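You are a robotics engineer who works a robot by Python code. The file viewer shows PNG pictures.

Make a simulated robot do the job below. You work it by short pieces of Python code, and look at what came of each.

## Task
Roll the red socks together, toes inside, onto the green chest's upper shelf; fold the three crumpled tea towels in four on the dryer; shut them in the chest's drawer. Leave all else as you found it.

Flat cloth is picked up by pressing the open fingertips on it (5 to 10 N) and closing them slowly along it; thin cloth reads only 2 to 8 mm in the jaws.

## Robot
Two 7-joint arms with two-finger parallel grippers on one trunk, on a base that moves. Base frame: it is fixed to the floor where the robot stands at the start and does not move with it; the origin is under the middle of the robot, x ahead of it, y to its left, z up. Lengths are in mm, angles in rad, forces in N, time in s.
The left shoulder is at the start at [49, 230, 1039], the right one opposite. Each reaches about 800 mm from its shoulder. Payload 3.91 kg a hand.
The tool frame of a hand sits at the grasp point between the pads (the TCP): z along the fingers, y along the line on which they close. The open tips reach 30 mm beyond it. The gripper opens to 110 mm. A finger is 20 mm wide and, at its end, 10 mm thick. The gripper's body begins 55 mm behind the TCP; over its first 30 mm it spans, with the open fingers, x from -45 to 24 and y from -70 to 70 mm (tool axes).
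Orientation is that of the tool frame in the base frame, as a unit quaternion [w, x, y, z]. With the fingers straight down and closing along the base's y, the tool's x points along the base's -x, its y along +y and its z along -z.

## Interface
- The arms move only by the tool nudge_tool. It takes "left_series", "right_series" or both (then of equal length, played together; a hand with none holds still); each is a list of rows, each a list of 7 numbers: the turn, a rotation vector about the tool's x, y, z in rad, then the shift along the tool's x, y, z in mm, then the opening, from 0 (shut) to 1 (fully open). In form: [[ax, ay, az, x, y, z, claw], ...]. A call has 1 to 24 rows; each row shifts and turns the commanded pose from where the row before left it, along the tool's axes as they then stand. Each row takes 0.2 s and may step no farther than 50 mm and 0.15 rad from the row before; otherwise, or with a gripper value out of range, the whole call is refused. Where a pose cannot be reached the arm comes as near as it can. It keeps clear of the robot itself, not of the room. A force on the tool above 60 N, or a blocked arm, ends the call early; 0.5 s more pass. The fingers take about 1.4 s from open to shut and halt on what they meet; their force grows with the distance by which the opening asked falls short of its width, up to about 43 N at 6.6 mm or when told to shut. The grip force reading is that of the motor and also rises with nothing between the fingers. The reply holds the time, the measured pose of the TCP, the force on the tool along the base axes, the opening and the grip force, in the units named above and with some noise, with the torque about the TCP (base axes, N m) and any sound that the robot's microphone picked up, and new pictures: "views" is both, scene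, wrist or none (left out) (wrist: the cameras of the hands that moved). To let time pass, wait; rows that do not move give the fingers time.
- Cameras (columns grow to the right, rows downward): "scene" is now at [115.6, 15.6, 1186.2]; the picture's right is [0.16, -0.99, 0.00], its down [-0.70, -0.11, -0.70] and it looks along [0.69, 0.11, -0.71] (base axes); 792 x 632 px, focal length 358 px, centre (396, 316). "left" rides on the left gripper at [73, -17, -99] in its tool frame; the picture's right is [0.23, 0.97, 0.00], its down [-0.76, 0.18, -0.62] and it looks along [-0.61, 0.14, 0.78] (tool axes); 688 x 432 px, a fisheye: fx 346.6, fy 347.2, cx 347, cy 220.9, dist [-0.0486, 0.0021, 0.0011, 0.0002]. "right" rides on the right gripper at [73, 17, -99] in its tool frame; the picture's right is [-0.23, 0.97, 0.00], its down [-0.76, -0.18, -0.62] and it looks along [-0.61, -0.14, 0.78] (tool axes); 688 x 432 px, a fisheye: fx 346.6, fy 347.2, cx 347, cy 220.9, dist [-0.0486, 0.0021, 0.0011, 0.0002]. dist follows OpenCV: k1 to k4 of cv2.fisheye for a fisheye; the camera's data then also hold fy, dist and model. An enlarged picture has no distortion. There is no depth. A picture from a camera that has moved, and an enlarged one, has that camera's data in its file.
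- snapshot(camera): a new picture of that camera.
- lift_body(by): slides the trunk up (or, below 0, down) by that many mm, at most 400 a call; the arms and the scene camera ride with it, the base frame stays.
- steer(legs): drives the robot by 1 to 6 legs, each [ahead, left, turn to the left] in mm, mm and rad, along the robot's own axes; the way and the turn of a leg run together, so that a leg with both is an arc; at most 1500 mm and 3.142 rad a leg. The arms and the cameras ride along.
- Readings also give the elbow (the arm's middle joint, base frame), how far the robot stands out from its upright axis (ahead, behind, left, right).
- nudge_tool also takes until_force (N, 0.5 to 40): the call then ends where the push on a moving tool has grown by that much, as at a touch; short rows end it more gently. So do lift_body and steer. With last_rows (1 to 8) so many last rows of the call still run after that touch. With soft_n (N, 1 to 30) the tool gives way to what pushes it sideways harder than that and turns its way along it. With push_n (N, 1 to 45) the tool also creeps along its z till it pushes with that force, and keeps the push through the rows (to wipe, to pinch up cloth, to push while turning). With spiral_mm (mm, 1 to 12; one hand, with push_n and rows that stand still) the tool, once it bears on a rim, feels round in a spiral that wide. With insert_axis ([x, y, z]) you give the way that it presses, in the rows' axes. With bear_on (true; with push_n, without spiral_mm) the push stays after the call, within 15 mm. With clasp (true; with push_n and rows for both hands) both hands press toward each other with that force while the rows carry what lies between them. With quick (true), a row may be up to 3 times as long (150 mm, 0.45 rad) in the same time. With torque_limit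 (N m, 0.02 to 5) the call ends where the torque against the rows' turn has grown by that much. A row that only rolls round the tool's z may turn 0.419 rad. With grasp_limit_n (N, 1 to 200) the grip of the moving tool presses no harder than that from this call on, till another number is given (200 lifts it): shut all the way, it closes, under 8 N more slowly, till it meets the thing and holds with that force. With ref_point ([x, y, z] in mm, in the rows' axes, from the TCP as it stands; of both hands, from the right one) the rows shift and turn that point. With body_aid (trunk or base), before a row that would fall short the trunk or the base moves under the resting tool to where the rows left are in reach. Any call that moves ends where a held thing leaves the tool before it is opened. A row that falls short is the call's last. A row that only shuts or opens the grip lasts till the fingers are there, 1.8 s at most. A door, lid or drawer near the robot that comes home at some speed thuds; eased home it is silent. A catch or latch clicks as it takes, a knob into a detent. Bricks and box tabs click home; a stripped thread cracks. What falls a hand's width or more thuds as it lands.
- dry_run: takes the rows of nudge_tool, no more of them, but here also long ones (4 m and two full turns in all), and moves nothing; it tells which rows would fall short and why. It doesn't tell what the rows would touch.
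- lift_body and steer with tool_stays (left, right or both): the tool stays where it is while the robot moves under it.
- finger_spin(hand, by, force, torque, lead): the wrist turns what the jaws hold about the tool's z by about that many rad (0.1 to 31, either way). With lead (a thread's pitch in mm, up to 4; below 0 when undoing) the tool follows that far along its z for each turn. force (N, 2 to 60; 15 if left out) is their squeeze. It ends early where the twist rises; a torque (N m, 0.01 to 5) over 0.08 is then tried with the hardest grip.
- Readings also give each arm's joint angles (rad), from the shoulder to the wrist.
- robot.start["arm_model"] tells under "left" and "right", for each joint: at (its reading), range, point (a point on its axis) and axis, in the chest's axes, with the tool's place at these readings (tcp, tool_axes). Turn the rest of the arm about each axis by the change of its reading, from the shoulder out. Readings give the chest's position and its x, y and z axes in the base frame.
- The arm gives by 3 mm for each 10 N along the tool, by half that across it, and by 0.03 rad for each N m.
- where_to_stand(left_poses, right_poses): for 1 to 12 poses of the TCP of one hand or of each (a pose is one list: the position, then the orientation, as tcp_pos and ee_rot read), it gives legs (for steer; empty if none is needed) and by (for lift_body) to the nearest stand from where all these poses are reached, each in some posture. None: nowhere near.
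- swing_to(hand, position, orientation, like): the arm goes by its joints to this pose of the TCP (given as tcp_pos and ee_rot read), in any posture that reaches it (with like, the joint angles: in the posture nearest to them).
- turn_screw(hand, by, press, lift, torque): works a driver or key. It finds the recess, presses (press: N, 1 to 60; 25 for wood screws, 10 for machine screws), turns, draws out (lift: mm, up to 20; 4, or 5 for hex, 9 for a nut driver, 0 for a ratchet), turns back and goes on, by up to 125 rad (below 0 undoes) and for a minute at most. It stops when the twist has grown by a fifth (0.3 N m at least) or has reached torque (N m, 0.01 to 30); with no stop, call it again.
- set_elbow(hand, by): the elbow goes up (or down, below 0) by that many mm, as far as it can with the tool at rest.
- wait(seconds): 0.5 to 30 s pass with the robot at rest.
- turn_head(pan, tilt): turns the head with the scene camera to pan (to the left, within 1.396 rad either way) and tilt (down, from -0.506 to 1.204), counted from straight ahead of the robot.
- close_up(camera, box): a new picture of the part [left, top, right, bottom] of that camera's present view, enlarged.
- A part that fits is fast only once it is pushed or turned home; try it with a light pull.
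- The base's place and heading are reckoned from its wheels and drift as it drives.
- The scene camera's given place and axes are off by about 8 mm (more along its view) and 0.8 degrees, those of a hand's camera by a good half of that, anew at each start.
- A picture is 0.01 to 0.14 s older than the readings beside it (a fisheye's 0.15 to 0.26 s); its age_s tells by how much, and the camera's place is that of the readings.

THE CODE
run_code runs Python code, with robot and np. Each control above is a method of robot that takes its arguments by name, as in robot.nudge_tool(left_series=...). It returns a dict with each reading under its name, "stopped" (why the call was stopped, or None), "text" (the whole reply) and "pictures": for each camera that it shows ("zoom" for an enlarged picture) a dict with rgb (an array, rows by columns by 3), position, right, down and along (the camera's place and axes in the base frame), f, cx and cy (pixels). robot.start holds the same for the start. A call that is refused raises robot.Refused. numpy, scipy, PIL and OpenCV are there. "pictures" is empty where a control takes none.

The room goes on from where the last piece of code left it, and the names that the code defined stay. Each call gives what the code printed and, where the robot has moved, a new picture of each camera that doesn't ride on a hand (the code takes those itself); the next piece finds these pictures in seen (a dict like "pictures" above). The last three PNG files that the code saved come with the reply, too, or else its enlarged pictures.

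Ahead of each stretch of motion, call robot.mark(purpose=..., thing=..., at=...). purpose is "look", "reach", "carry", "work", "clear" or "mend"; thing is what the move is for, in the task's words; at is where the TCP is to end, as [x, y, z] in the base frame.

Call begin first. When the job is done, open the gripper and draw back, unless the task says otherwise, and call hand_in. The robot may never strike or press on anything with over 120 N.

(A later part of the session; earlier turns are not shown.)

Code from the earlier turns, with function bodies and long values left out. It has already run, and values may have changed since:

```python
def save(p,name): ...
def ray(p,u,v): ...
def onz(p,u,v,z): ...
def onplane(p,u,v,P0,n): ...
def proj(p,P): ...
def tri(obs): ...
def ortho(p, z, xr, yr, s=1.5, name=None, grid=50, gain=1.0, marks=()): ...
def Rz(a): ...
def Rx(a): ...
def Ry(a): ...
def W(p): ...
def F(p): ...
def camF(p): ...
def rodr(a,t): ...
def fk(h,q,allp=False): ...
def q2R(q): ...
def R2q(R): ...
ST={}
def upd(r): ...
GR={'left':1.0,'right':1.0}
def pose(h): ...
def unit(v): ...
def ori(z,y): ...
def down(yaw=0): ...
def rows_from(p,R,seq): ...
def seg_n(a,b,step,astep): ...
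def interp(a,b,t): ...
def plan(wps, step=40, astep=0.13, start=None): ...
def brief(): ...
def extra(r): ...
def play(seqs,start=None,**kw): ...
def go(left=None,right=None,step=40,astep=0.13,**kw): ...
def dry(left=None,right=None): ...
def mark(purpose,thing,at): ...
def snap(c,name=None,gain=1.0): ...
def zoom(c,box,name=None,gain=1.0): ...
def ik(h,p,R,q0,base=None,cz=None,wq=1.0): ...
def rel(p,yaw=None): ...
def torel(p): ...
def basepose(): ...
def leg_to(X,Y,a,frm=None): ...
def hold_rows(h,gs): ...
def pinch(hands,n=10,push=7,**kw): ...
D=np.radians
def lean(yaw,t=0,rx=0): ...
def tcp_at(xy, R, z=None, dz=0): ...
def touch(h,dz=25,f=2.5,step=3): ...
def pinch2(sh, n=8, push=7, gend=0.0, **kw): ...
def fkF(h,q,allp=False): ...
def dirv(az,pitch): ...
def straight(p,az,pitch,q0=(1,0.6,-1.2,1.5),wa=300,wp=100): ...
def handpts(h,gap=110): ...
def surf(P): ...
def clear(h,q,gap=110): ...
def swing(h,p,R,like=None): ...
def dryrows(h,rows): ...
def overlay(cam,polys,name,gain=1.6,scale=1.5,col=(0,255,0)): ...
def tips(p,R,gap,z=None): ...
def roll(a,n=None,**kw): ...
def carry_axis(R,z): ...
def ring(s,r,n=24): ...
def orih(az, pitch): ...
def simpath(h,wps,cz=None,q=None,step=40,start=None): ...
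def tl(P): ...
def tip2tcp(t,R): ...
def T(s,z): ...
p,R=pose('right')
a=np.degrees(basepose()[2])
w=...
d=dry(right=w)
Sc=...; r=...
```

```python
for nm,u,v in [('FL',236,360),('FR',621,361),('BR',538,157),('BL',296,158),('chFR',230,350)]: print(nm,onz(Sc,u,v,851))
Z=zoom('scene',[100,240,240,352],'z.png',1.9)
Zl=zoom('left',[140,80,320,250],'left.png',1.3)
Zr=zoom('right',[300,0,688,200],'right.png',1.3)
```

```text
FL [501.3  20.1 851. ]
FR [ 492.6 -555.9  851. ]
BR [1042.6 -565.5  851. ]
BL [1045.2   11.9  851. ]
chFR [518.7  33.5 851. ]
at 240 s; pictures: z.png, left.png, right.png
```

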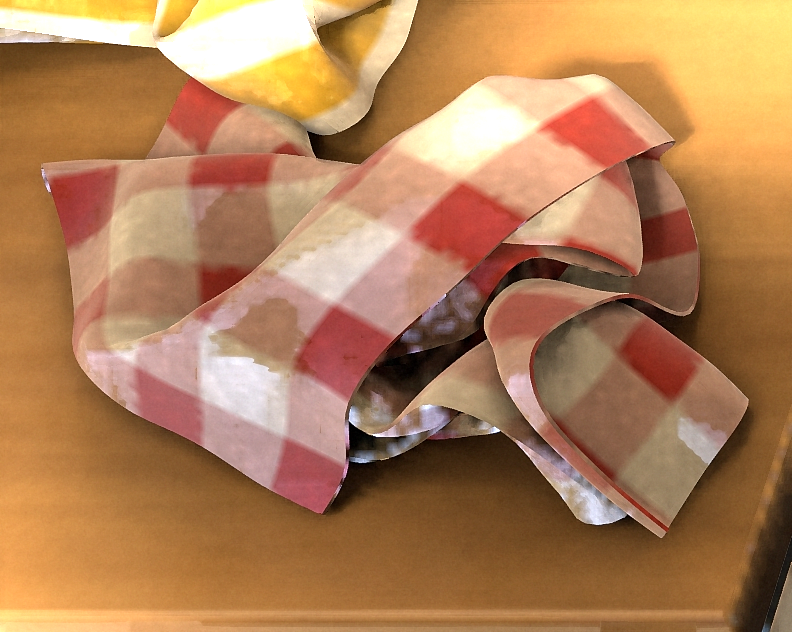

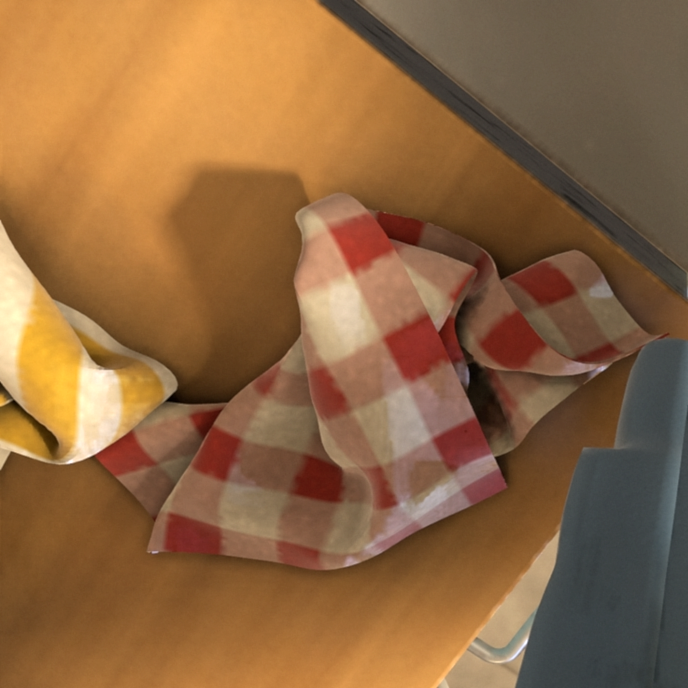

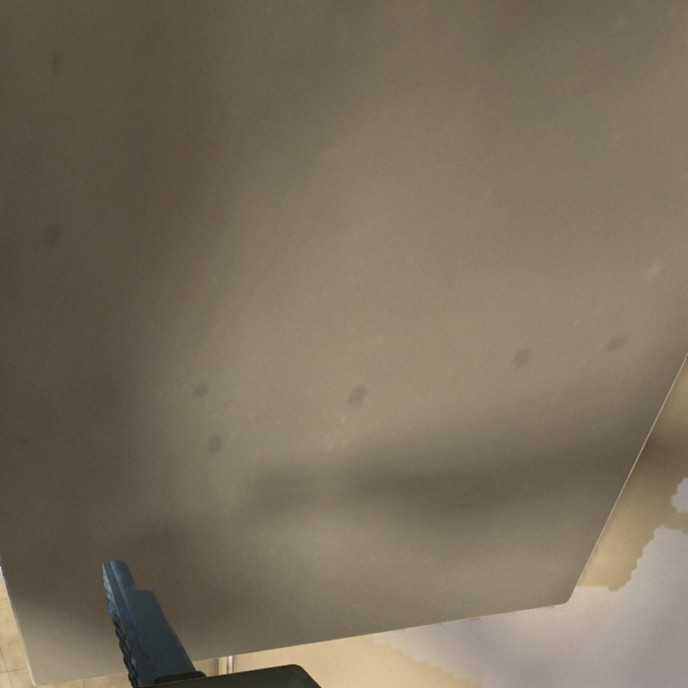

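```python
for nm,o in [('C1',[(Z,42,165),(Zl,148,551)]),('C2',[(Z,324,514),(Zl,506,487)]),('C3',[(Z,663,537),(Zl,670,334)]),('C4',[(Z,748,401),(Zl,585,252)]),('C5',[(Z,188,75),(Zl,95,456)]),('C6',[(Z,639,274),(Zl,478,268)]),
  ('sqa',[(Z,460,183),(Zl,385,335)]),('sqb',[(Z,412,233),(Zl,405,380)]),('sqc',[(Z,594,98),(Zl,331,230)]),('sqd',[(Z,333,305),(Zl,432,438)])]:
    X,e=tri(o);print(nm,X,np.round(e,1))
```

```text
C1 [680.4 293.7 859.2] [4.8 4.8]
C2 [560.3 169.7 840.5] [3.9 3.9]
C3 [539.9  56.7 859.3] [1.3 1.3]
C4 [593.7  51.4 848.6] [1.7 1.7]
C5 [722.9 267.4 855.8] [4.7 4.7]
C6 [626.6  84.9 867.6] [1.8 1.8]
sqa [639.2 128.7 894. ] [1.7 1.7]
sqb [623.2 140.2 890.2] [2.9 2.9]
sqc [681.6 106.8 885.1] [1.9 1.9]
sqd [600.2 156.3 886.4] [3.1 3.1]
at 240 s; pictures: none, as the robot has not moved
```

```python
r=upd(robot.set_elbow(hand='right',by=-150));extra(r);print(F(ST['right_elbow']),ST['right_joint angles'])
C=np.array([680,291]);bd=unit([np.cos(D(-128)),np.sin(D(-128))]);c=C+bd*20
RL=lean(142,8)
mark('reach','red checked tea towel, corner',[c[0],c[1],878])
w=[([620,200,1050],lean(135,12),0.33),(tcp_at(c,RL,z=848,dz=55),RL,0.33)]
d=dry(left=w)
go(left=w,step=35);brief()
Lc=snap('left');p,R=pose('left')
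overlay(Lc,tips(p,R,36,848),'left.png',1.2)
print(tri([(Z,42,165),(Zl,148,551)]))
```

```text
> stops so far: 1
[ 363.  -693.7 1214.8] [1.684, 0.983, -1.548, 1.916, -1.316, 1.45, -0.637]
every row is in reach
  > left joints allow a turn about the tool's z of: [2.269, -3.665]
  > stops so far: 1
left p [670.4 271.7 933.5] z [0.11, -0.08, -0.99] y [-0.61, -0.79, 0.0] F [-0.3 -0.3 -0.1] gap 36.0 gf 0.0 q [1.64, 1.04, -1.94, 1.06, -1.29, 1.21, -0.69]
right p [ 558.4 -417.4 1060.5] z [0.0, 0.26, -0.97] y [1.0, -0.01, -0.0] F [0.8 0.2 0.1] gap 56.0 gf 0.1 q [1.69, 0.98, -1.55, 1.92, -1.31, 1.45, -0.64]
t 244.5 base [ 134.  -220.2] -0.011 chest z 1190.6 stopped None
(array([680.4, 293.7, 859.2]), [4.83179938320585, 4.831799383205767])
at 244 s; pictures: scene, left.png
```

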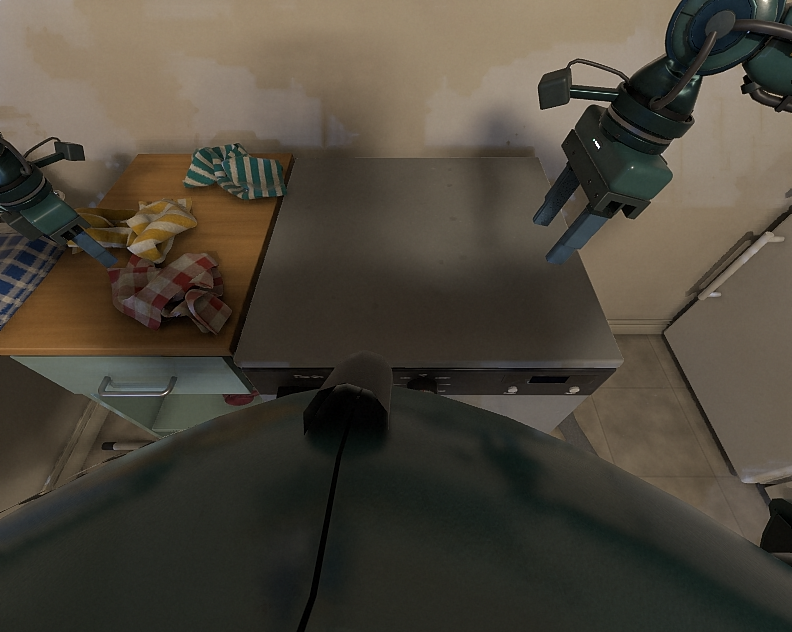

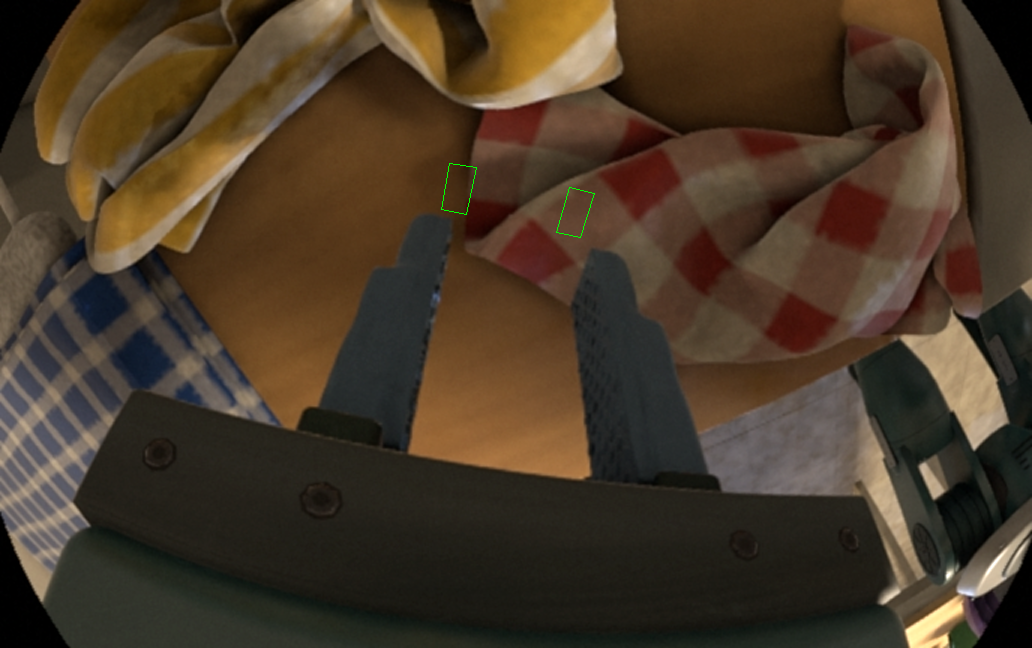

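```python
Zl2=zoom('left',[280,50,460,230],'left.png',1.3)
print(tri([(Z,42,165),(Zl,148,551),(Lc,467/1.5,250/1.5)]))
print(tri([(Zl,148,551),(Lc,467/1.5,250/1.5)]))
print(tri([(Z,42,165),(Lc,467/1.5,250/1.5)]))
print('red sq inner corner',tri([(Z,108,225),(Zl,222,528),(Lc,570/1.5,258/1.5)]))
print('C5',tri([(Z,188,75),(Zl,95,456),(Lc,484/1.5,108/1.5)]))
```

```text
(array([674.3, 288.4, 868.3]), [7.381929078216272, 4.232486377050418, 4.741929008833977])
(array([673.8, 288.3, 877.8]), [0.8284173008093192, 0.828417300809232])
(array([673.2, 286.7, 866.8]), [5.753195009029717, 5.753195009029784])
red sq inner corner (array([653. , 258.7, 865.1]), [5.829252274032179, 4.847010594240453, 3.043013312905719])
C5 (array([716.4, 262.3, 863.8]), [6.406052442354432, 4.8081751727247175, 3.7541027886469625])
at 244 s; pictures: left.png
```

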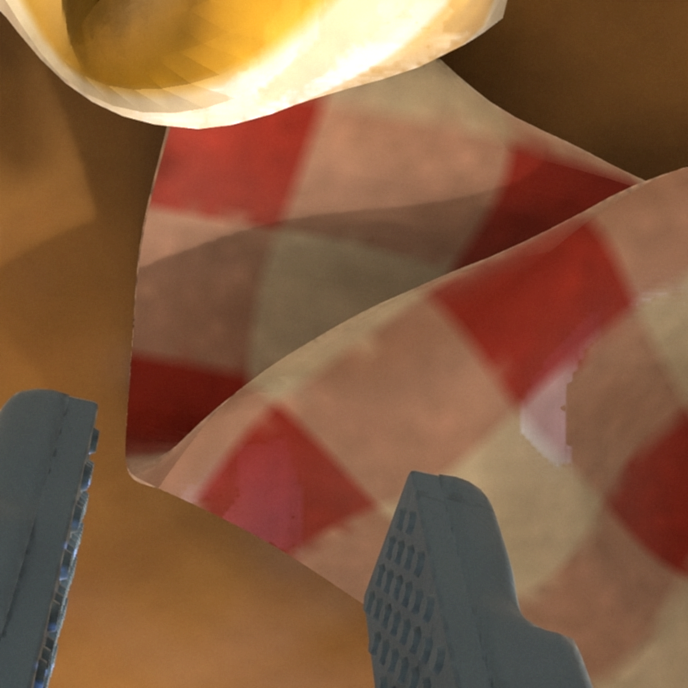

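```python
C=np.array([563,168]);bd=unit([np.cos(D(22)),np.sin(D(22))]);c=C+bd*14
RL=lean(112,0)
mark('reach','red checked tea towel, corner',[c[0],c[1],878])
w=[(tcp_at(c,RL,z=848,dz=65),RL,0.36)]
go(left=w,step=30);brief()
Lc=snap('left');p,R=pose('left')
Zl2=zoom('left',[250,50,480,280])
overlay(Zl2,tips(p,R,40,848),'left.png',1.4,1.3)
```

```text
> left joints allow a turn about the tool's z of: [2.269, -3.665]
  > stops so far: 1
left p [575.9 173.7 944.2] z [0.0, -0.0, -1.0] y [-0.93, -0.37, -0.0] F [-0.3 -0.2  0. ] gap 39.1 gf 0.1 q [1.8, 1.21, -2.04, 1.72, -1.53, 1.31, -0.69]
right p [ 558.5 -417.5 1060.3] z [0.0, 0.26, -0.97] y [1.0, -0.01, -0.0] F [ 0.5 -0.2  0. ] gap 56.0 gf 0.0 q [1.69, 0.98, -1.55, 1.92, -1.31, 1.45, -0.64]
t 246.1 base [ 134.  -220.2] -0.011 chest z 1191.5 stopped None
at 246 s; pictures: scene, left.png
```

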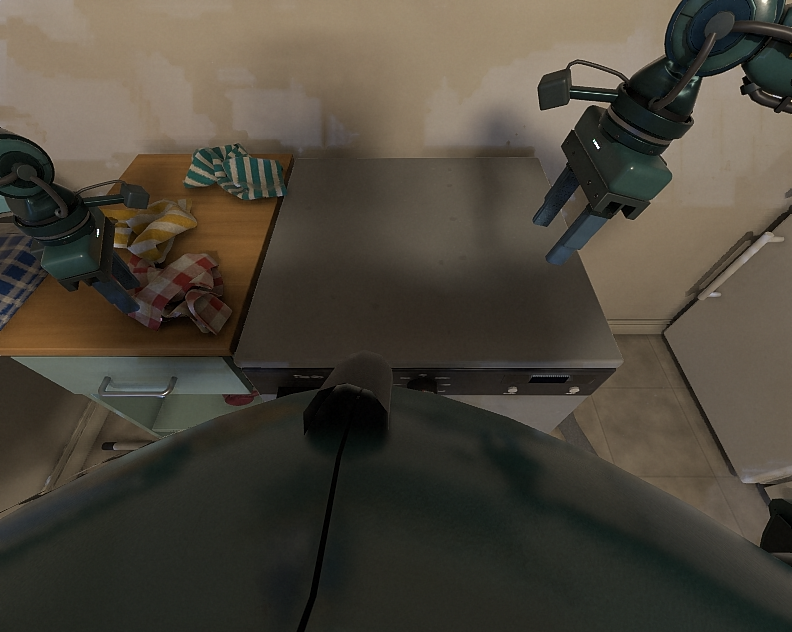

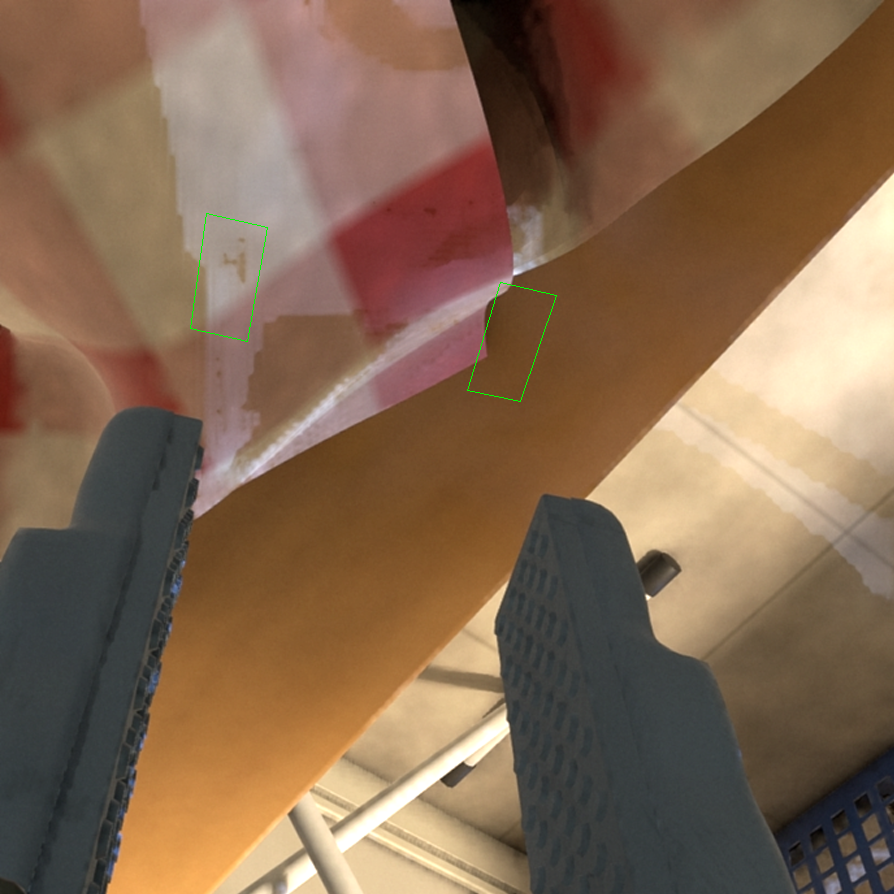

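```python
p,R=pose('left');t=p+R[:,1]*6;t[2]=848+12+30
go(left=[(t,RL,0.36)],step=14,until_force=3)
r=upd(robot.nudge_tool(left_series=hold_rows('left',[0.24,0.12,0,0])));extra(r);GR['left']=0;brief()
Lc=snap('left','left0.png',1.4)
mark('carry','red checked tea towel',[600,-170,1330])
p,R=pose('left')
go(left=[(p+[5,0,60],RL,0),(p+[25,-10,130],RL,0)],step=25);brief()
Lc=snap('left','left.png',1.4)
Z=zoom('scene',[60,170,290,360],'z.png',1.6)
```

```text
> left joints allow a turn about the tool's z of: [2.269, -3.665]
  > stops so far: 1
  > left joints allow a turn about the tool's z of: [2.269, -3.665]
  > stops so far: 1
left p [570.  171.4 890.5] z [-0.0, 0.0, -1.0] y [-0.93, -0.37, 0.0] F [-0.5  0.1  2.3] gap 2.0 gf 42.8 q [1.67, 1.18, -2.06, 1.7, -1.58, 1.18, -0.66]
right p [ 558.4 -417.7 1060.4] z [-0.0, 0.26, -0.97] y [1.0, -0.01, -0.0] F [0.8 0.1 0.1] gap 56.0 gf 0.1 q [1.69, 0.98, -1.55, 1.92, -1.31, 1.45, -0.64]
t 250.2 base [ 133.9 -220.2] -0.011 chest z 1191.5 stopped None
  > left joints allow a turn about the tool's z of: [2.269, -3.665]
  > stops so far: 1
left p [ 595.3  161.5 1019.8] z [0.0, 0.0, -1.0] y [-0.93, -0.37, 0.0] F [-0.1 -0.1 -0.3] gap 2.0 gf 42.5 q [1.92, 1.16, -1.96, 1.68, -1.44, 1.49, -0.69]
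right p [ 558.6 -417.6 1060.4] z [0.0, 0.26, -0.97] y [1.0, -0.01, -0.0] F [0.7 0.3 0. ] gap 56.0 gf 0.1 q [1.69, 0.98, -1.55, 1.92, -1.31, 1.45, -0.64]
t 251.9 base [ 133.9 -220.2] -0.011 chest z 1191.2 stopped None
at 252 s; pictures: scene, left0.png, left.png, z.png
```

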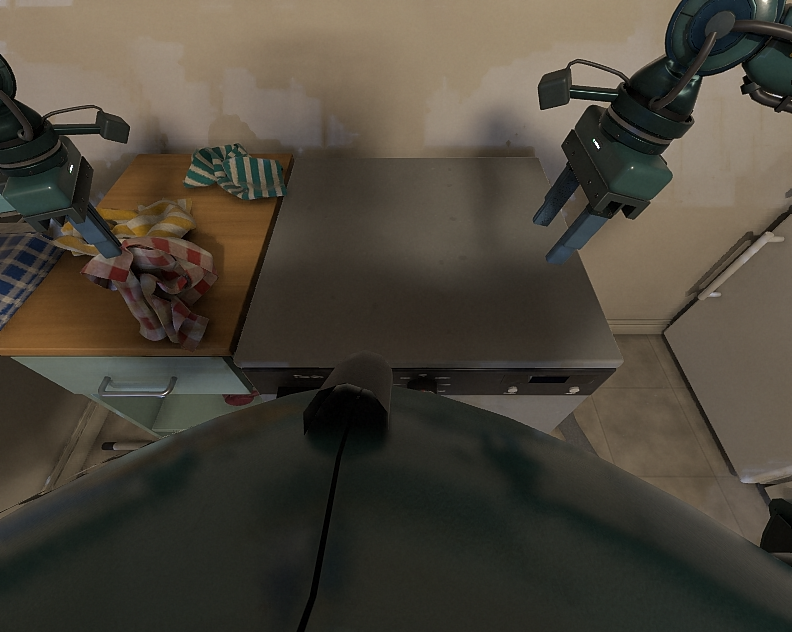

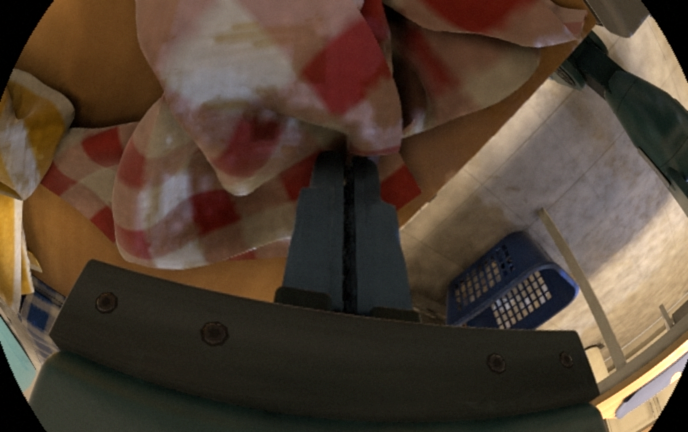

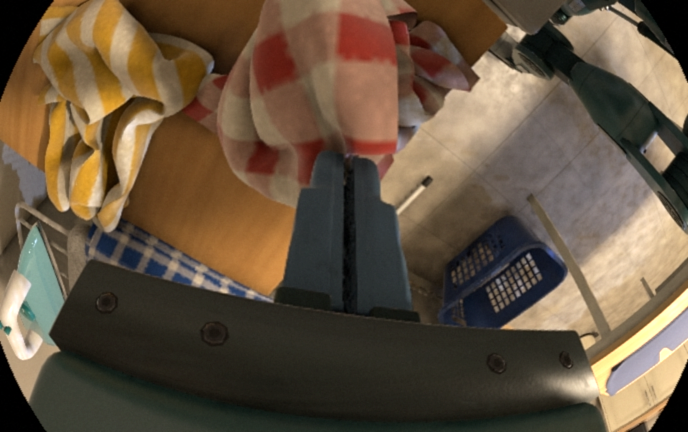

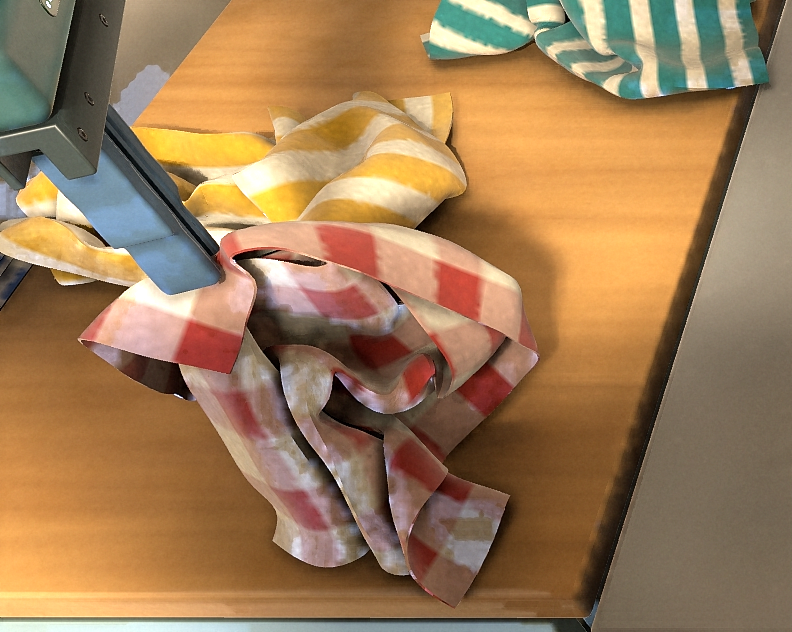

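```python
w=[([620,140,1200],lean(120,15),0),([625,40,1330],lean(130,30),0),([625,-150,1390],lean(140,45),0)]
d=dry(left=w)
if d['text'].startswith('every'):
    go(left=w,step=35);brief()
    r=upd(robot.turn_head(pan=0.0,tilt=0.58))
    Sc=snap('scene');Lc=snap('left','left.png',1.4);Rc=snap('right','right.png',1.4)
```

```text
every row is in reach
  > left joints allow a turn about the tool's z of: [3.316, -3.142]
  > stops so far: 1
left p [ 624.3 -149.9 1390.5] z [0.54, -0.46, -0.7] y [-0.64, -0.77, 0.0] F [-0.3  0.1 -0.9] gap 2.0 gf 43.6 q [2.38, 0.57, -1.62, 1.47, -1.15, 1.25, 0.33]
right p [ 558.8 -417.4 1060.4] z [0.0, 0.26, -0.97] y [1.0, -0.01, -0.0] F [ 0.7  0.1 -0.1] gap 56.0 gf 0.2 q [1.69, 0.98, -1.55, 1.92, -1.31, 1.45, -0.64]
t 257.2 base [ 133.9 -220.2] -0.011 chest z 1192.1 stopped None
at 259 s; pictures: scene, left.png, right.png
```

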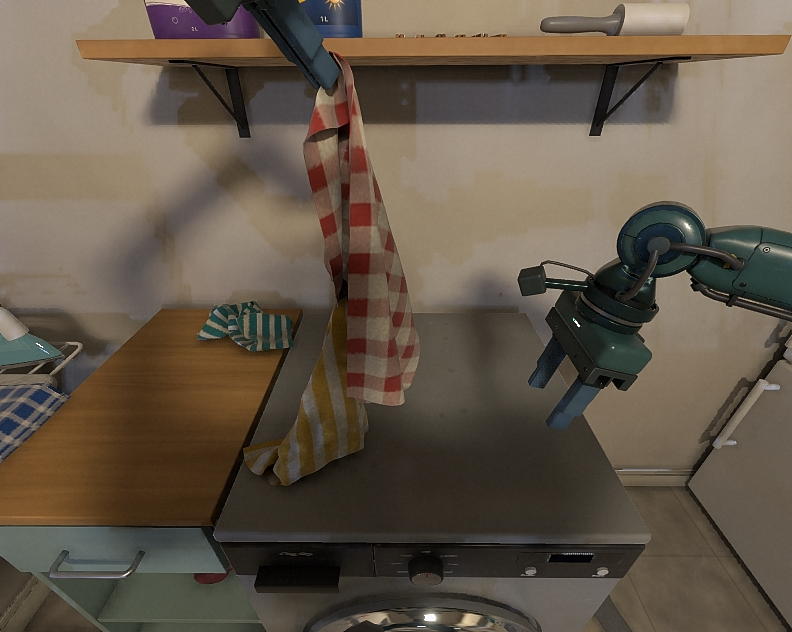

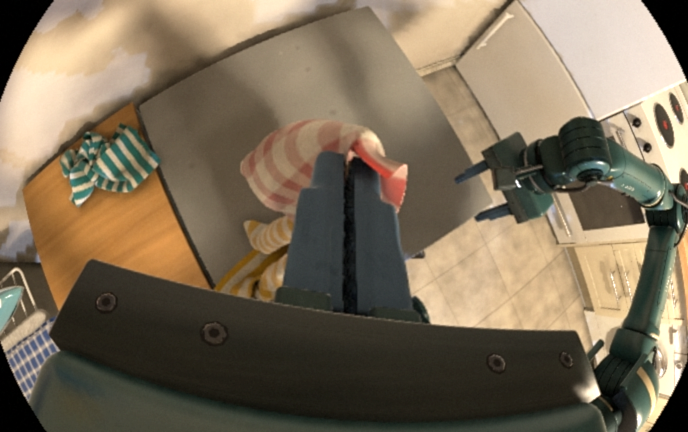

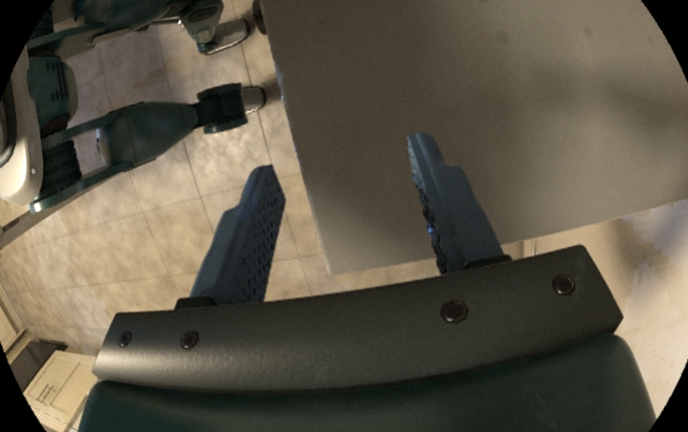

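```python
Z=zoom('scene',[290,240,400,350],'z.png',2.0)
Z2=zoom('scene',[220,180,470,500],'z2.png',1.8)
Zr=zoom('right',[200,0,688,100],'right.png',1.5)
```

```text
at 261 s; pictures: z.png, z2.png, right.png
```

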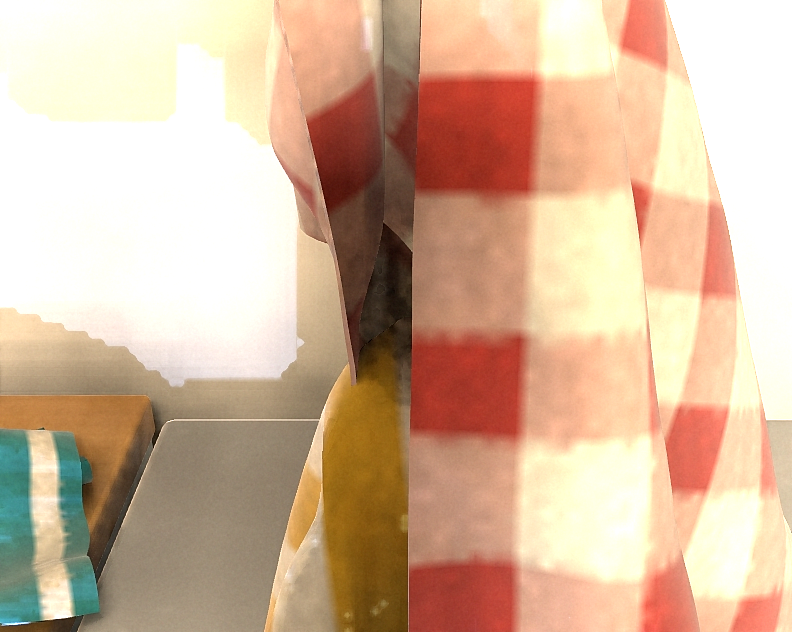

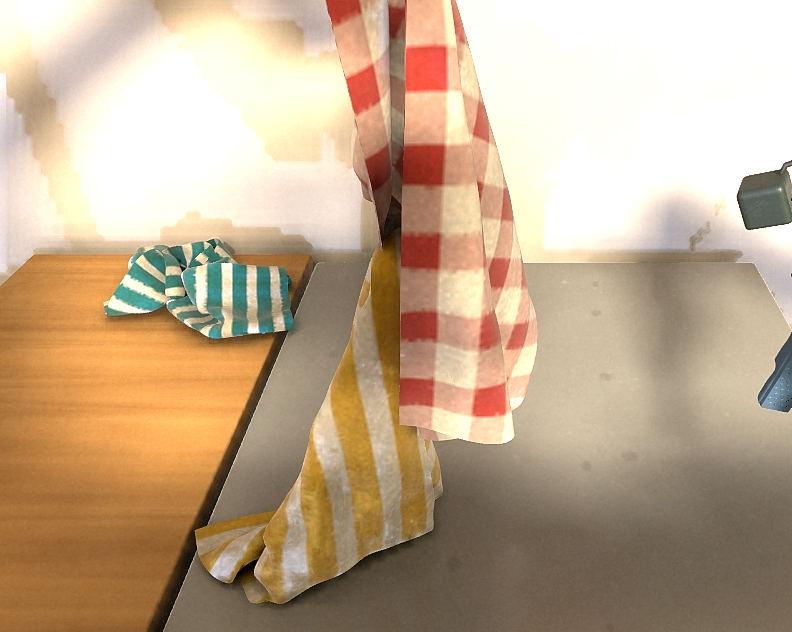

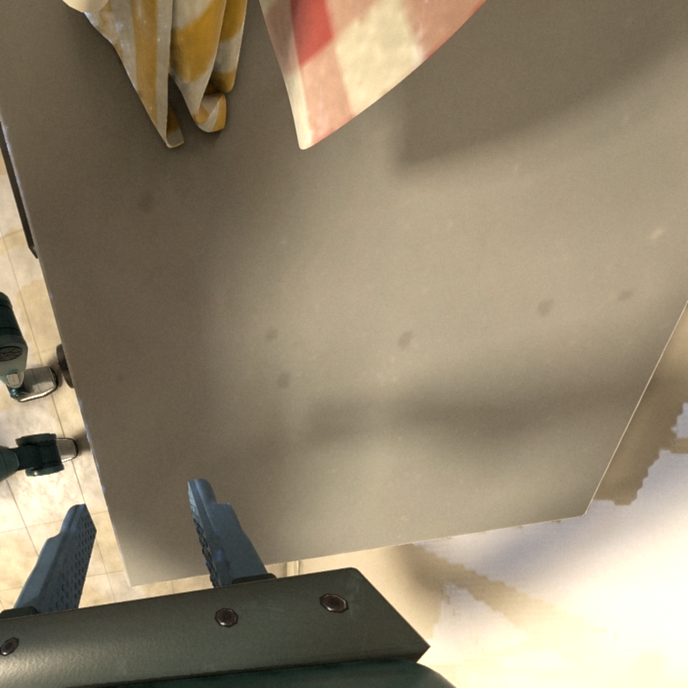

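```python
print(tri([(Zr,175,147),(Z2,434,530)]),tri([(Zr,215,130),(Z2,442,492)]),tri([(Zr,305,149),(Z2,513,440)]),tri([(Zr,305,149),(Z2,524,400)]))
for u,v in [(434,530),(355,560),(280,602),(195,530),(442,492)]: print(onz(Z2,u,v,853))
print(onplane(Z2,385,245,[630,0,0],[1,0,0]),onplane(Z2,400,425,[600,0,0],[1,0,0]))
```

```text
(array([ 631.4, -169.8,  857.7]), [0.09937533930148276, 0.0993753393015011]) (array([ 660.6, -175.7,  868.3]), [0.827991957056993, 0.8279919570569362]) (array([ 697.9, -231.7,  904.3]), [9.78051196751779, 9.78051196751772]) (array([ 687.6, -245.9,  947.5]), [1.7595078378867461, 1.7595078378866607])
[ 634.9 -169.3  853. ]
[ 607.6 -107.6  853. ]
[572.4 -56.1 853. ]
[637.4  30.5 853. ]
[ 674.  -173.9  853. ]
[ 630.  -153.2 1134.6] [ 600.  -156.3 1011.4]
at 261 s; pictures: none, as the robot has not moved
```

```python
RR=orih(82,-33)
tg=tip2tcp([646,-143,885],RR)
w=[(tg-dirv(82,0)*130+[0,0,25],RR,0.78),(tg-dirv(82,0)*70,RR,0.78)]
d=dry(right=w+[(tg,RR)])
if d['text'].startswith('every'):
    mark('mend','yellow tea towel, snagged on the red one',tg)
    go(right=w,step=35)
    Rc=snap('right','right0.png',1.5)
    go(right=[(tg,RR,0.78)],step=20)
    r=upd(robot.nudge_tool(right_series=hold_rows('right',[0.4,0.1,0,0])));extra(r);GR['right']=0;brief()
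    Rc=snap('right','right.png',1.5)
```

```text
every row is in reach
  > right joints allow a turn about the tool's z of: [5.411, -1.92]
  > stops so far: 1
  > right joints allow a turn about the tool's z of: [5.411, -2.094]
  > stops so far: 1
  > right joints allow a turn about the tool's z of: [5.411, -2.094]
  > stops so far: 1
left p [ 624.3 -149.7 1390. ] z [0.54, -0.45, -0.71] y [-0.64, -0.77, 0.0] F [ 0.2  0.1 -0.4] gap 2.0 gf 42.8 q [2.38, 0.57, -1.62, 1.47, -1.15, 1.25, 0.34]
right p [ 642.5 -168.1  902.2] z [0.12, 0.83, -0.55] y [0.99, -0.14, 0.0] F [1.5 0.1 0.3] gap 3.2 gf 43.0 q [1.14, 0.43, -1.52, 1.4, -1.19, 0.56, -0.92]
t 267.8 base [ 133.9 -220.2] -0.011 chest z 1191.6 stopped None
at 268 s; pictures: scene, right0.png, right.png
```

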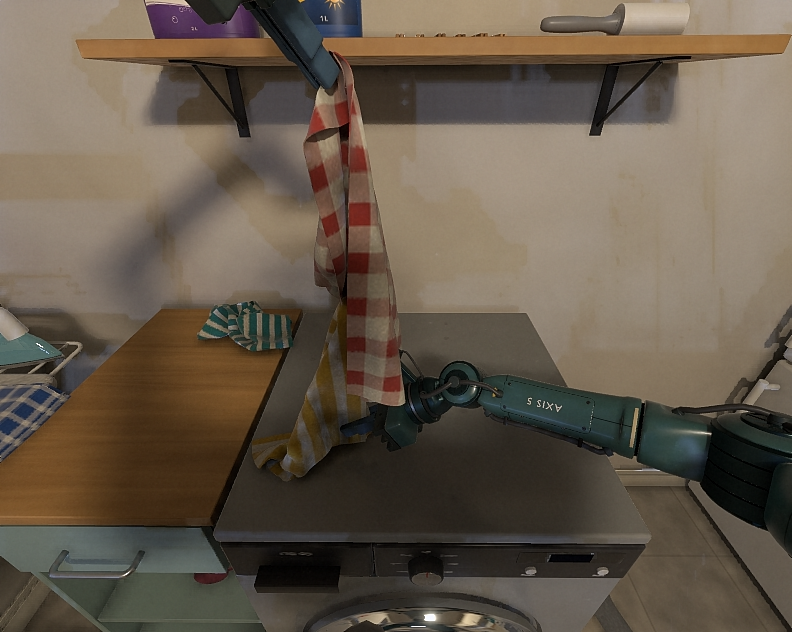

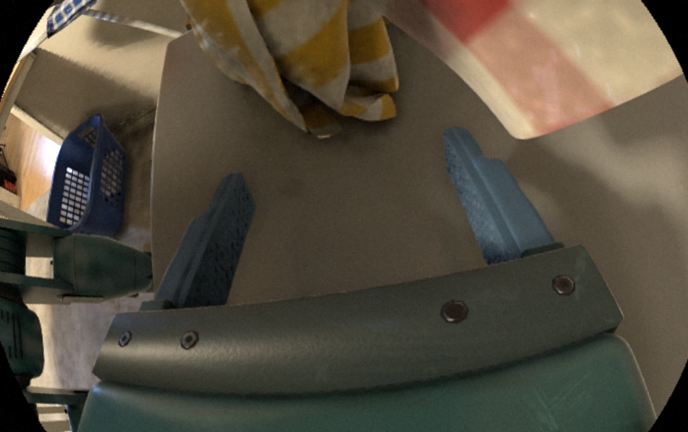

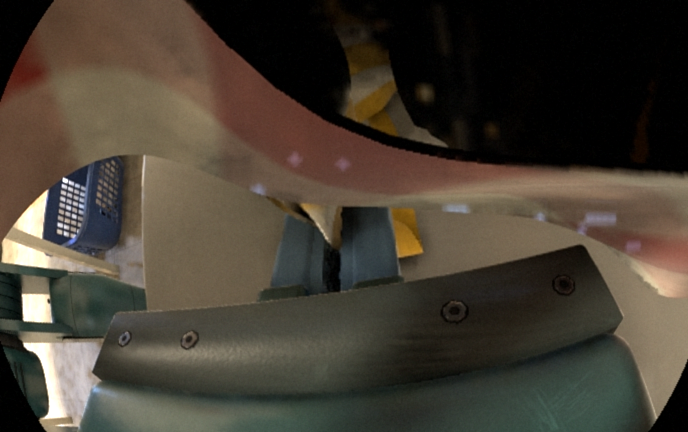

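```python
mark('mend','red tea towel, free it from the yellow one',[624,150,1420])
pl,Rl=pose('left')
go(left=[([624,-60,1390],Rl,0)],step=25)
print(F(ST['left_ft_force']))
r=go(left=[([624,60,1425],Rl,0)],step=6,until_force=7);brief()
Z2=zoom('scene',[150,40,470,480],'z2.png',1.6)
```

```text
> left joints allow a turn about the tool's z of: [3.142, -3.142]
  > stops so far: 1
[ 0.4 -0.6 -1.9]
  > left joints allow a turn about the tool's z of: [3.142, -3.316]
  > stops so far: 1
  > stopped in row 11 (left hand): the force on the tool changed by as much as was asked; the commanded pose now lies on the row's line, as far along as the tool got
STOPPED stopped in row 11 (left hand): the force on the tool changed by as much as was asked; the commanded pose now lies on the row's line, as far along as the tool got
left p [ 624.6   -9.3 1403.2] z [0.54, -0.46, -0.71] y [-0.64, -0.77, 0.0] F [ 0.  -1.6 -5.8] gap 2.0 gf 43.5 q [2.39, 0.84, -1.6, 1.43, -1.09, 1.42, 0.06]
right p [ 643.6 -165.8  908.2] z [0.12, 0.83, -0.55] y [0.99, -0.14, 0.0] F [1.3 1.6 5.7] gap 3.2 gf 43.5 q [1.15, 0.43, -1.52, 1.4, -1.2, 0.56, -0.91]
t 272.4 base [ 133.9 -220.2] -0.011 chest z 1191.3 stopped stopped in row 11 (left hand): the force on the tool changed by as much as was asked; the commanded pose now lies on the row's line, as far along as the tool got
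at 273 s; pictures: scene, z2.png
```

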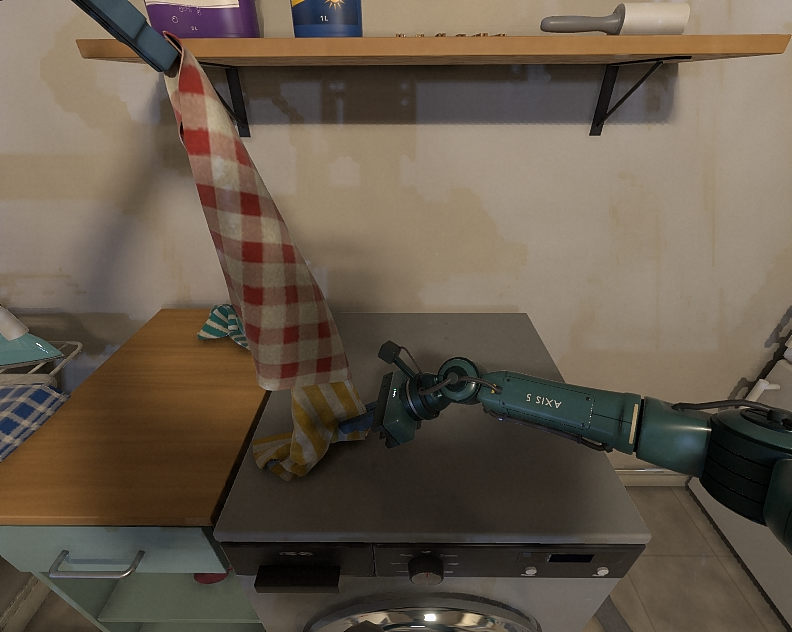

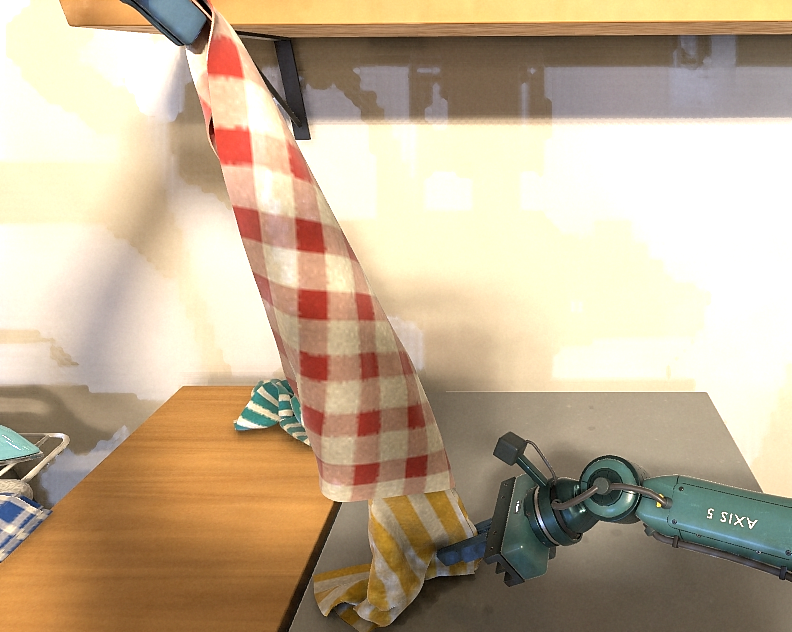

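```python
pl,Rl=pose('left');pr,Rr=pose('right');u=unit(pl-pr)
for i in range(1):
    r=go(left=[(pl+u*50,Rl,0)],step=3,until_force=10);brief()
Z2=zoom('scene',[150,40,470,480],'z2.png',1.6)
Lc=snap('left','left.png',1.4);Zr=zoom('right',[150,0,550,250],'right.png',1.5)
```

```text
> left joints allow a turn about the tool's z of: [2.967, -3.316]
  > stops so far: 1
  > stopped in row 11 (left hand): the force on the tool changed by as much as was asked; the commanded pose now lies on the row's line, as far along as the tool got
STOPPED stopped in row 11 (left hand): the force on the tool changed by as much as was asked; the commanded pose now lies on the row's line, as far along as the tool got
left p [ 624.3   -4.3 1422. ] z [0.53, -0.45, -0.72] y [-0.65, -0.76, 0.01] F [ 0.1 -2.7 -8.9] gap 2.0 gf 43.2 q [2.4, 0.8, -1.58, 1.33, -1.08, 1.48, 0.02]
right p [ 645.4 -162.5  918.4] z [0.12, 0.83, -0.54] y [0.99, -0.14, 0.01] F [1.3 2.9 9. ] gap 3.2 gf 43.0 q [1.17, 0.42, -1.52, 1.41, -1.2, 0.56, -0.89]
t 278.3 base [ 133.9 -220.2] -0.011 chest z 1191.4 stopped stopped in row 11 (left hand): the force on the tool changed by as much as was asked; the commanded pose now lies on the row's line, as far along as the tool got
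at 279 s; pictures: scene, z2.png, left.png, right.png
```

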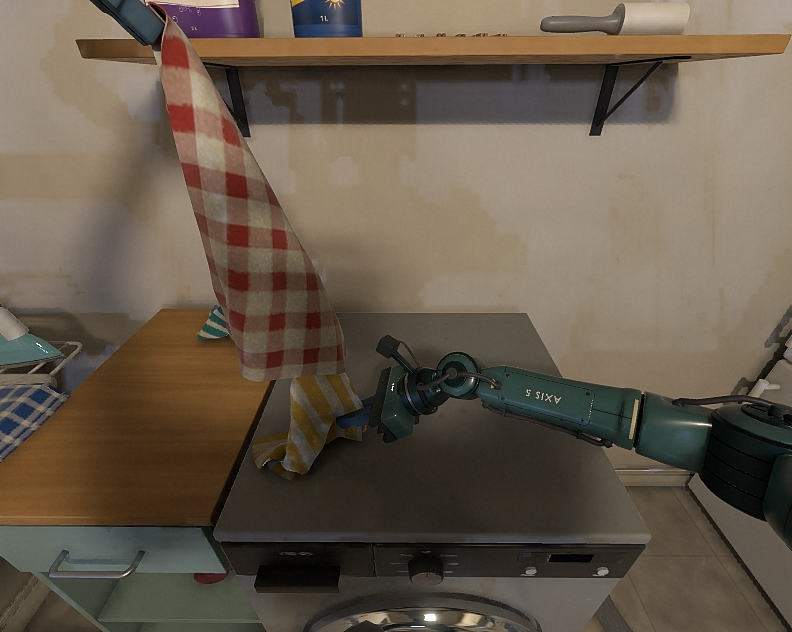

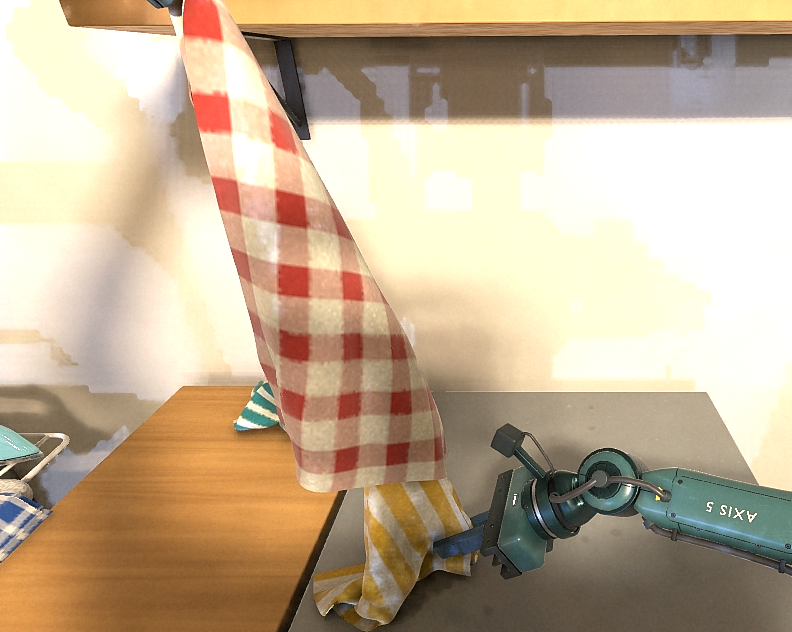

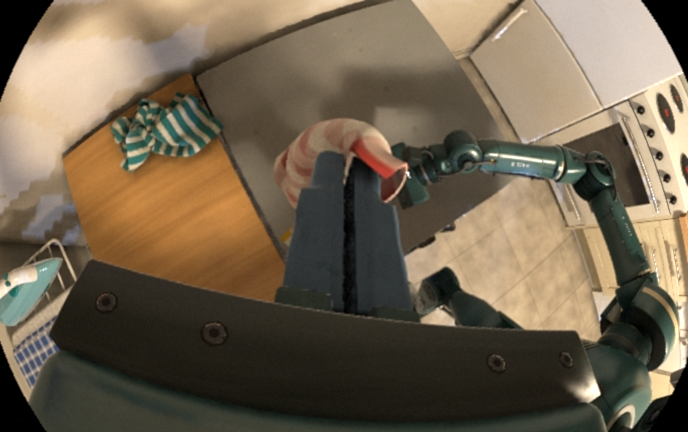

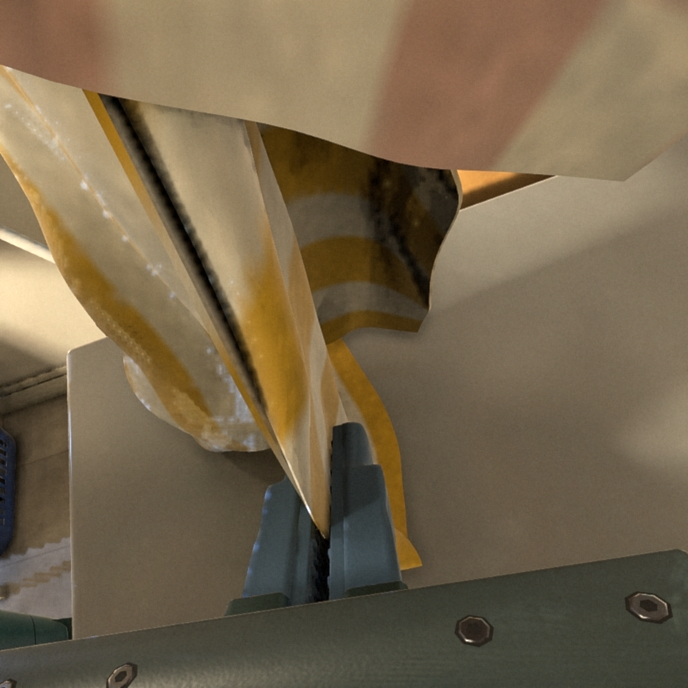

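```python
for i in range(8):
    pl,Rl=pose('left');pr,Rr=pose('right');u=unit(pl-pr)
    d=Rl.T@u*3.5
    r=upd(robot.nudge_tool(left_series=[[0,0,0,*map(float,d),0]]*2))
    f=np.linalg.norm(ST['left_ft_force']);print(i,round(f,1),round(np.linalg.norm(pose('left')[0]-pose('right')[0]),1),ST['left_finger_gap'],ST['right_finger_gap'],r['stopped'])
    if f<3 or f>24: break
Z2=zoom('scene',[150,40,470,480],'z2.png',1.6)
```

```text
0 12.1 532.0 2.0 3.2 None
1 15.5 535.4 2.0 3.2 None
2 18.0 539.3 2.0 3.2 None
3 21.7 542.3 2.0 3.2 None
4 24.7 546.0 2.0 3.2 None
at 285 s; pictures: scene, z2.png
```

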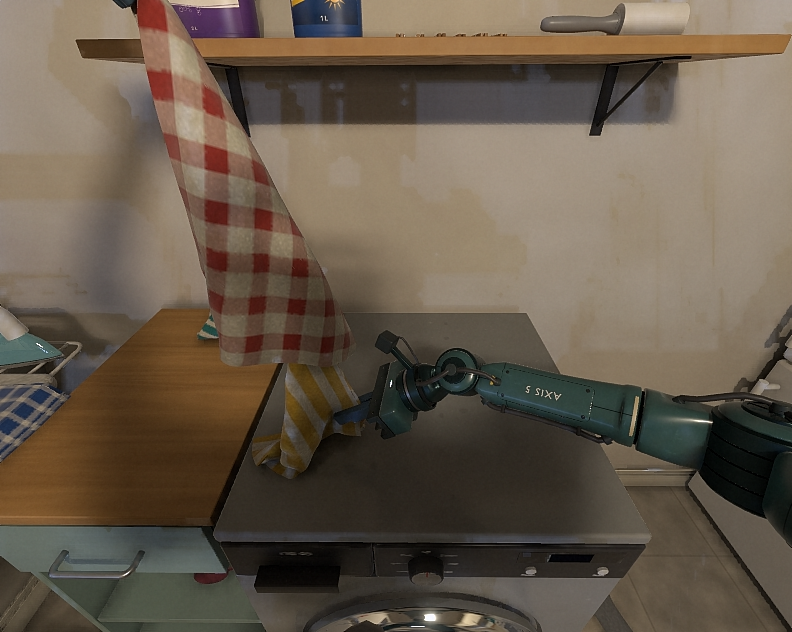

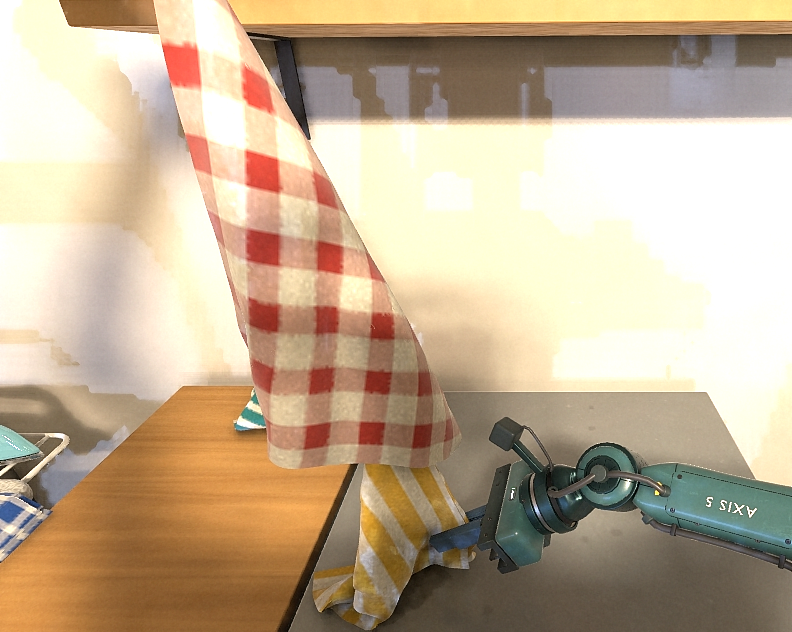

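```python
pl,Rl=pose('left');pr,Rr=pose('right')
u=unit(pl-pr);m0=(pl+pr)/2;m1=np.array([620,-215,1090.]);a0=np.arctan2(u[2],u[1])
go(left=[(pl-u*45,Rl,0)],step=15)
pl,Rl=pose('left');pr,Rr=pose('right');m0=(pl+pr)/2;L0_=np.linalg.norm(pl-pr);print(L0_)
Lw=[];Rw=[]
for t in np.linspace(0,1,6)[1:]:
    a=a0*(1-t);m=m0+(m1-m0)*t;uu=np.array([u[0]*(1-t),np.cos(a),np.sin(a)]);h=(min(L0_,505)-12*np.sin(np.pi*t))/2
    Lw.append((m+uu*h,lean(140-30*t,45),0));Rw.append((m-uu*h,Rr,0))
d=dry(left=Lw,right=Rw)
if d['text'].startswith('every'):
    go(left=Lw,right=Rw,step=30);brief()
    Z2=zoom('scene',[270,200,530,408],'z2.png',1.6)
```

```text
> left joints allow a turn about the tool's z of: [3.142, -3.316]
  > stops so far: 1
522.5607524489376
every row is in reach
  > left joints allow a turn about the tool's z of: [2.094, -4.014]
  > right joints allow a turn about the tool's z of: [4.363, -1.92]
  > stops so far: 1
left p [ 618.9   33.3 1091. ] z [0.24, -0.67, -0.7] y [-0.94, -0.34, 0.0] F [ 0.7 -8.3  1.1] gap 1.7 gf 42.8 q [1.73, 1.24, -1.66, 1.77, -0.95, 1.02, -0.84]
right p [ 619.2 -464.3 1087.3] z [0.12, 0.83, -0.54] y [0.99, -0.14, 0.01] F [ 1.4  8.4 -1.1] gap 3.2 gf 43.4 q [1.28, 1.15, -1.19, 1.6, -0.8, 1.19, -1.16]
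t 290.3 base [ 134.  -220.2] -0.011 chest z 1191.5 stopped None
at 291 s; pictures: scene, z2.png
```

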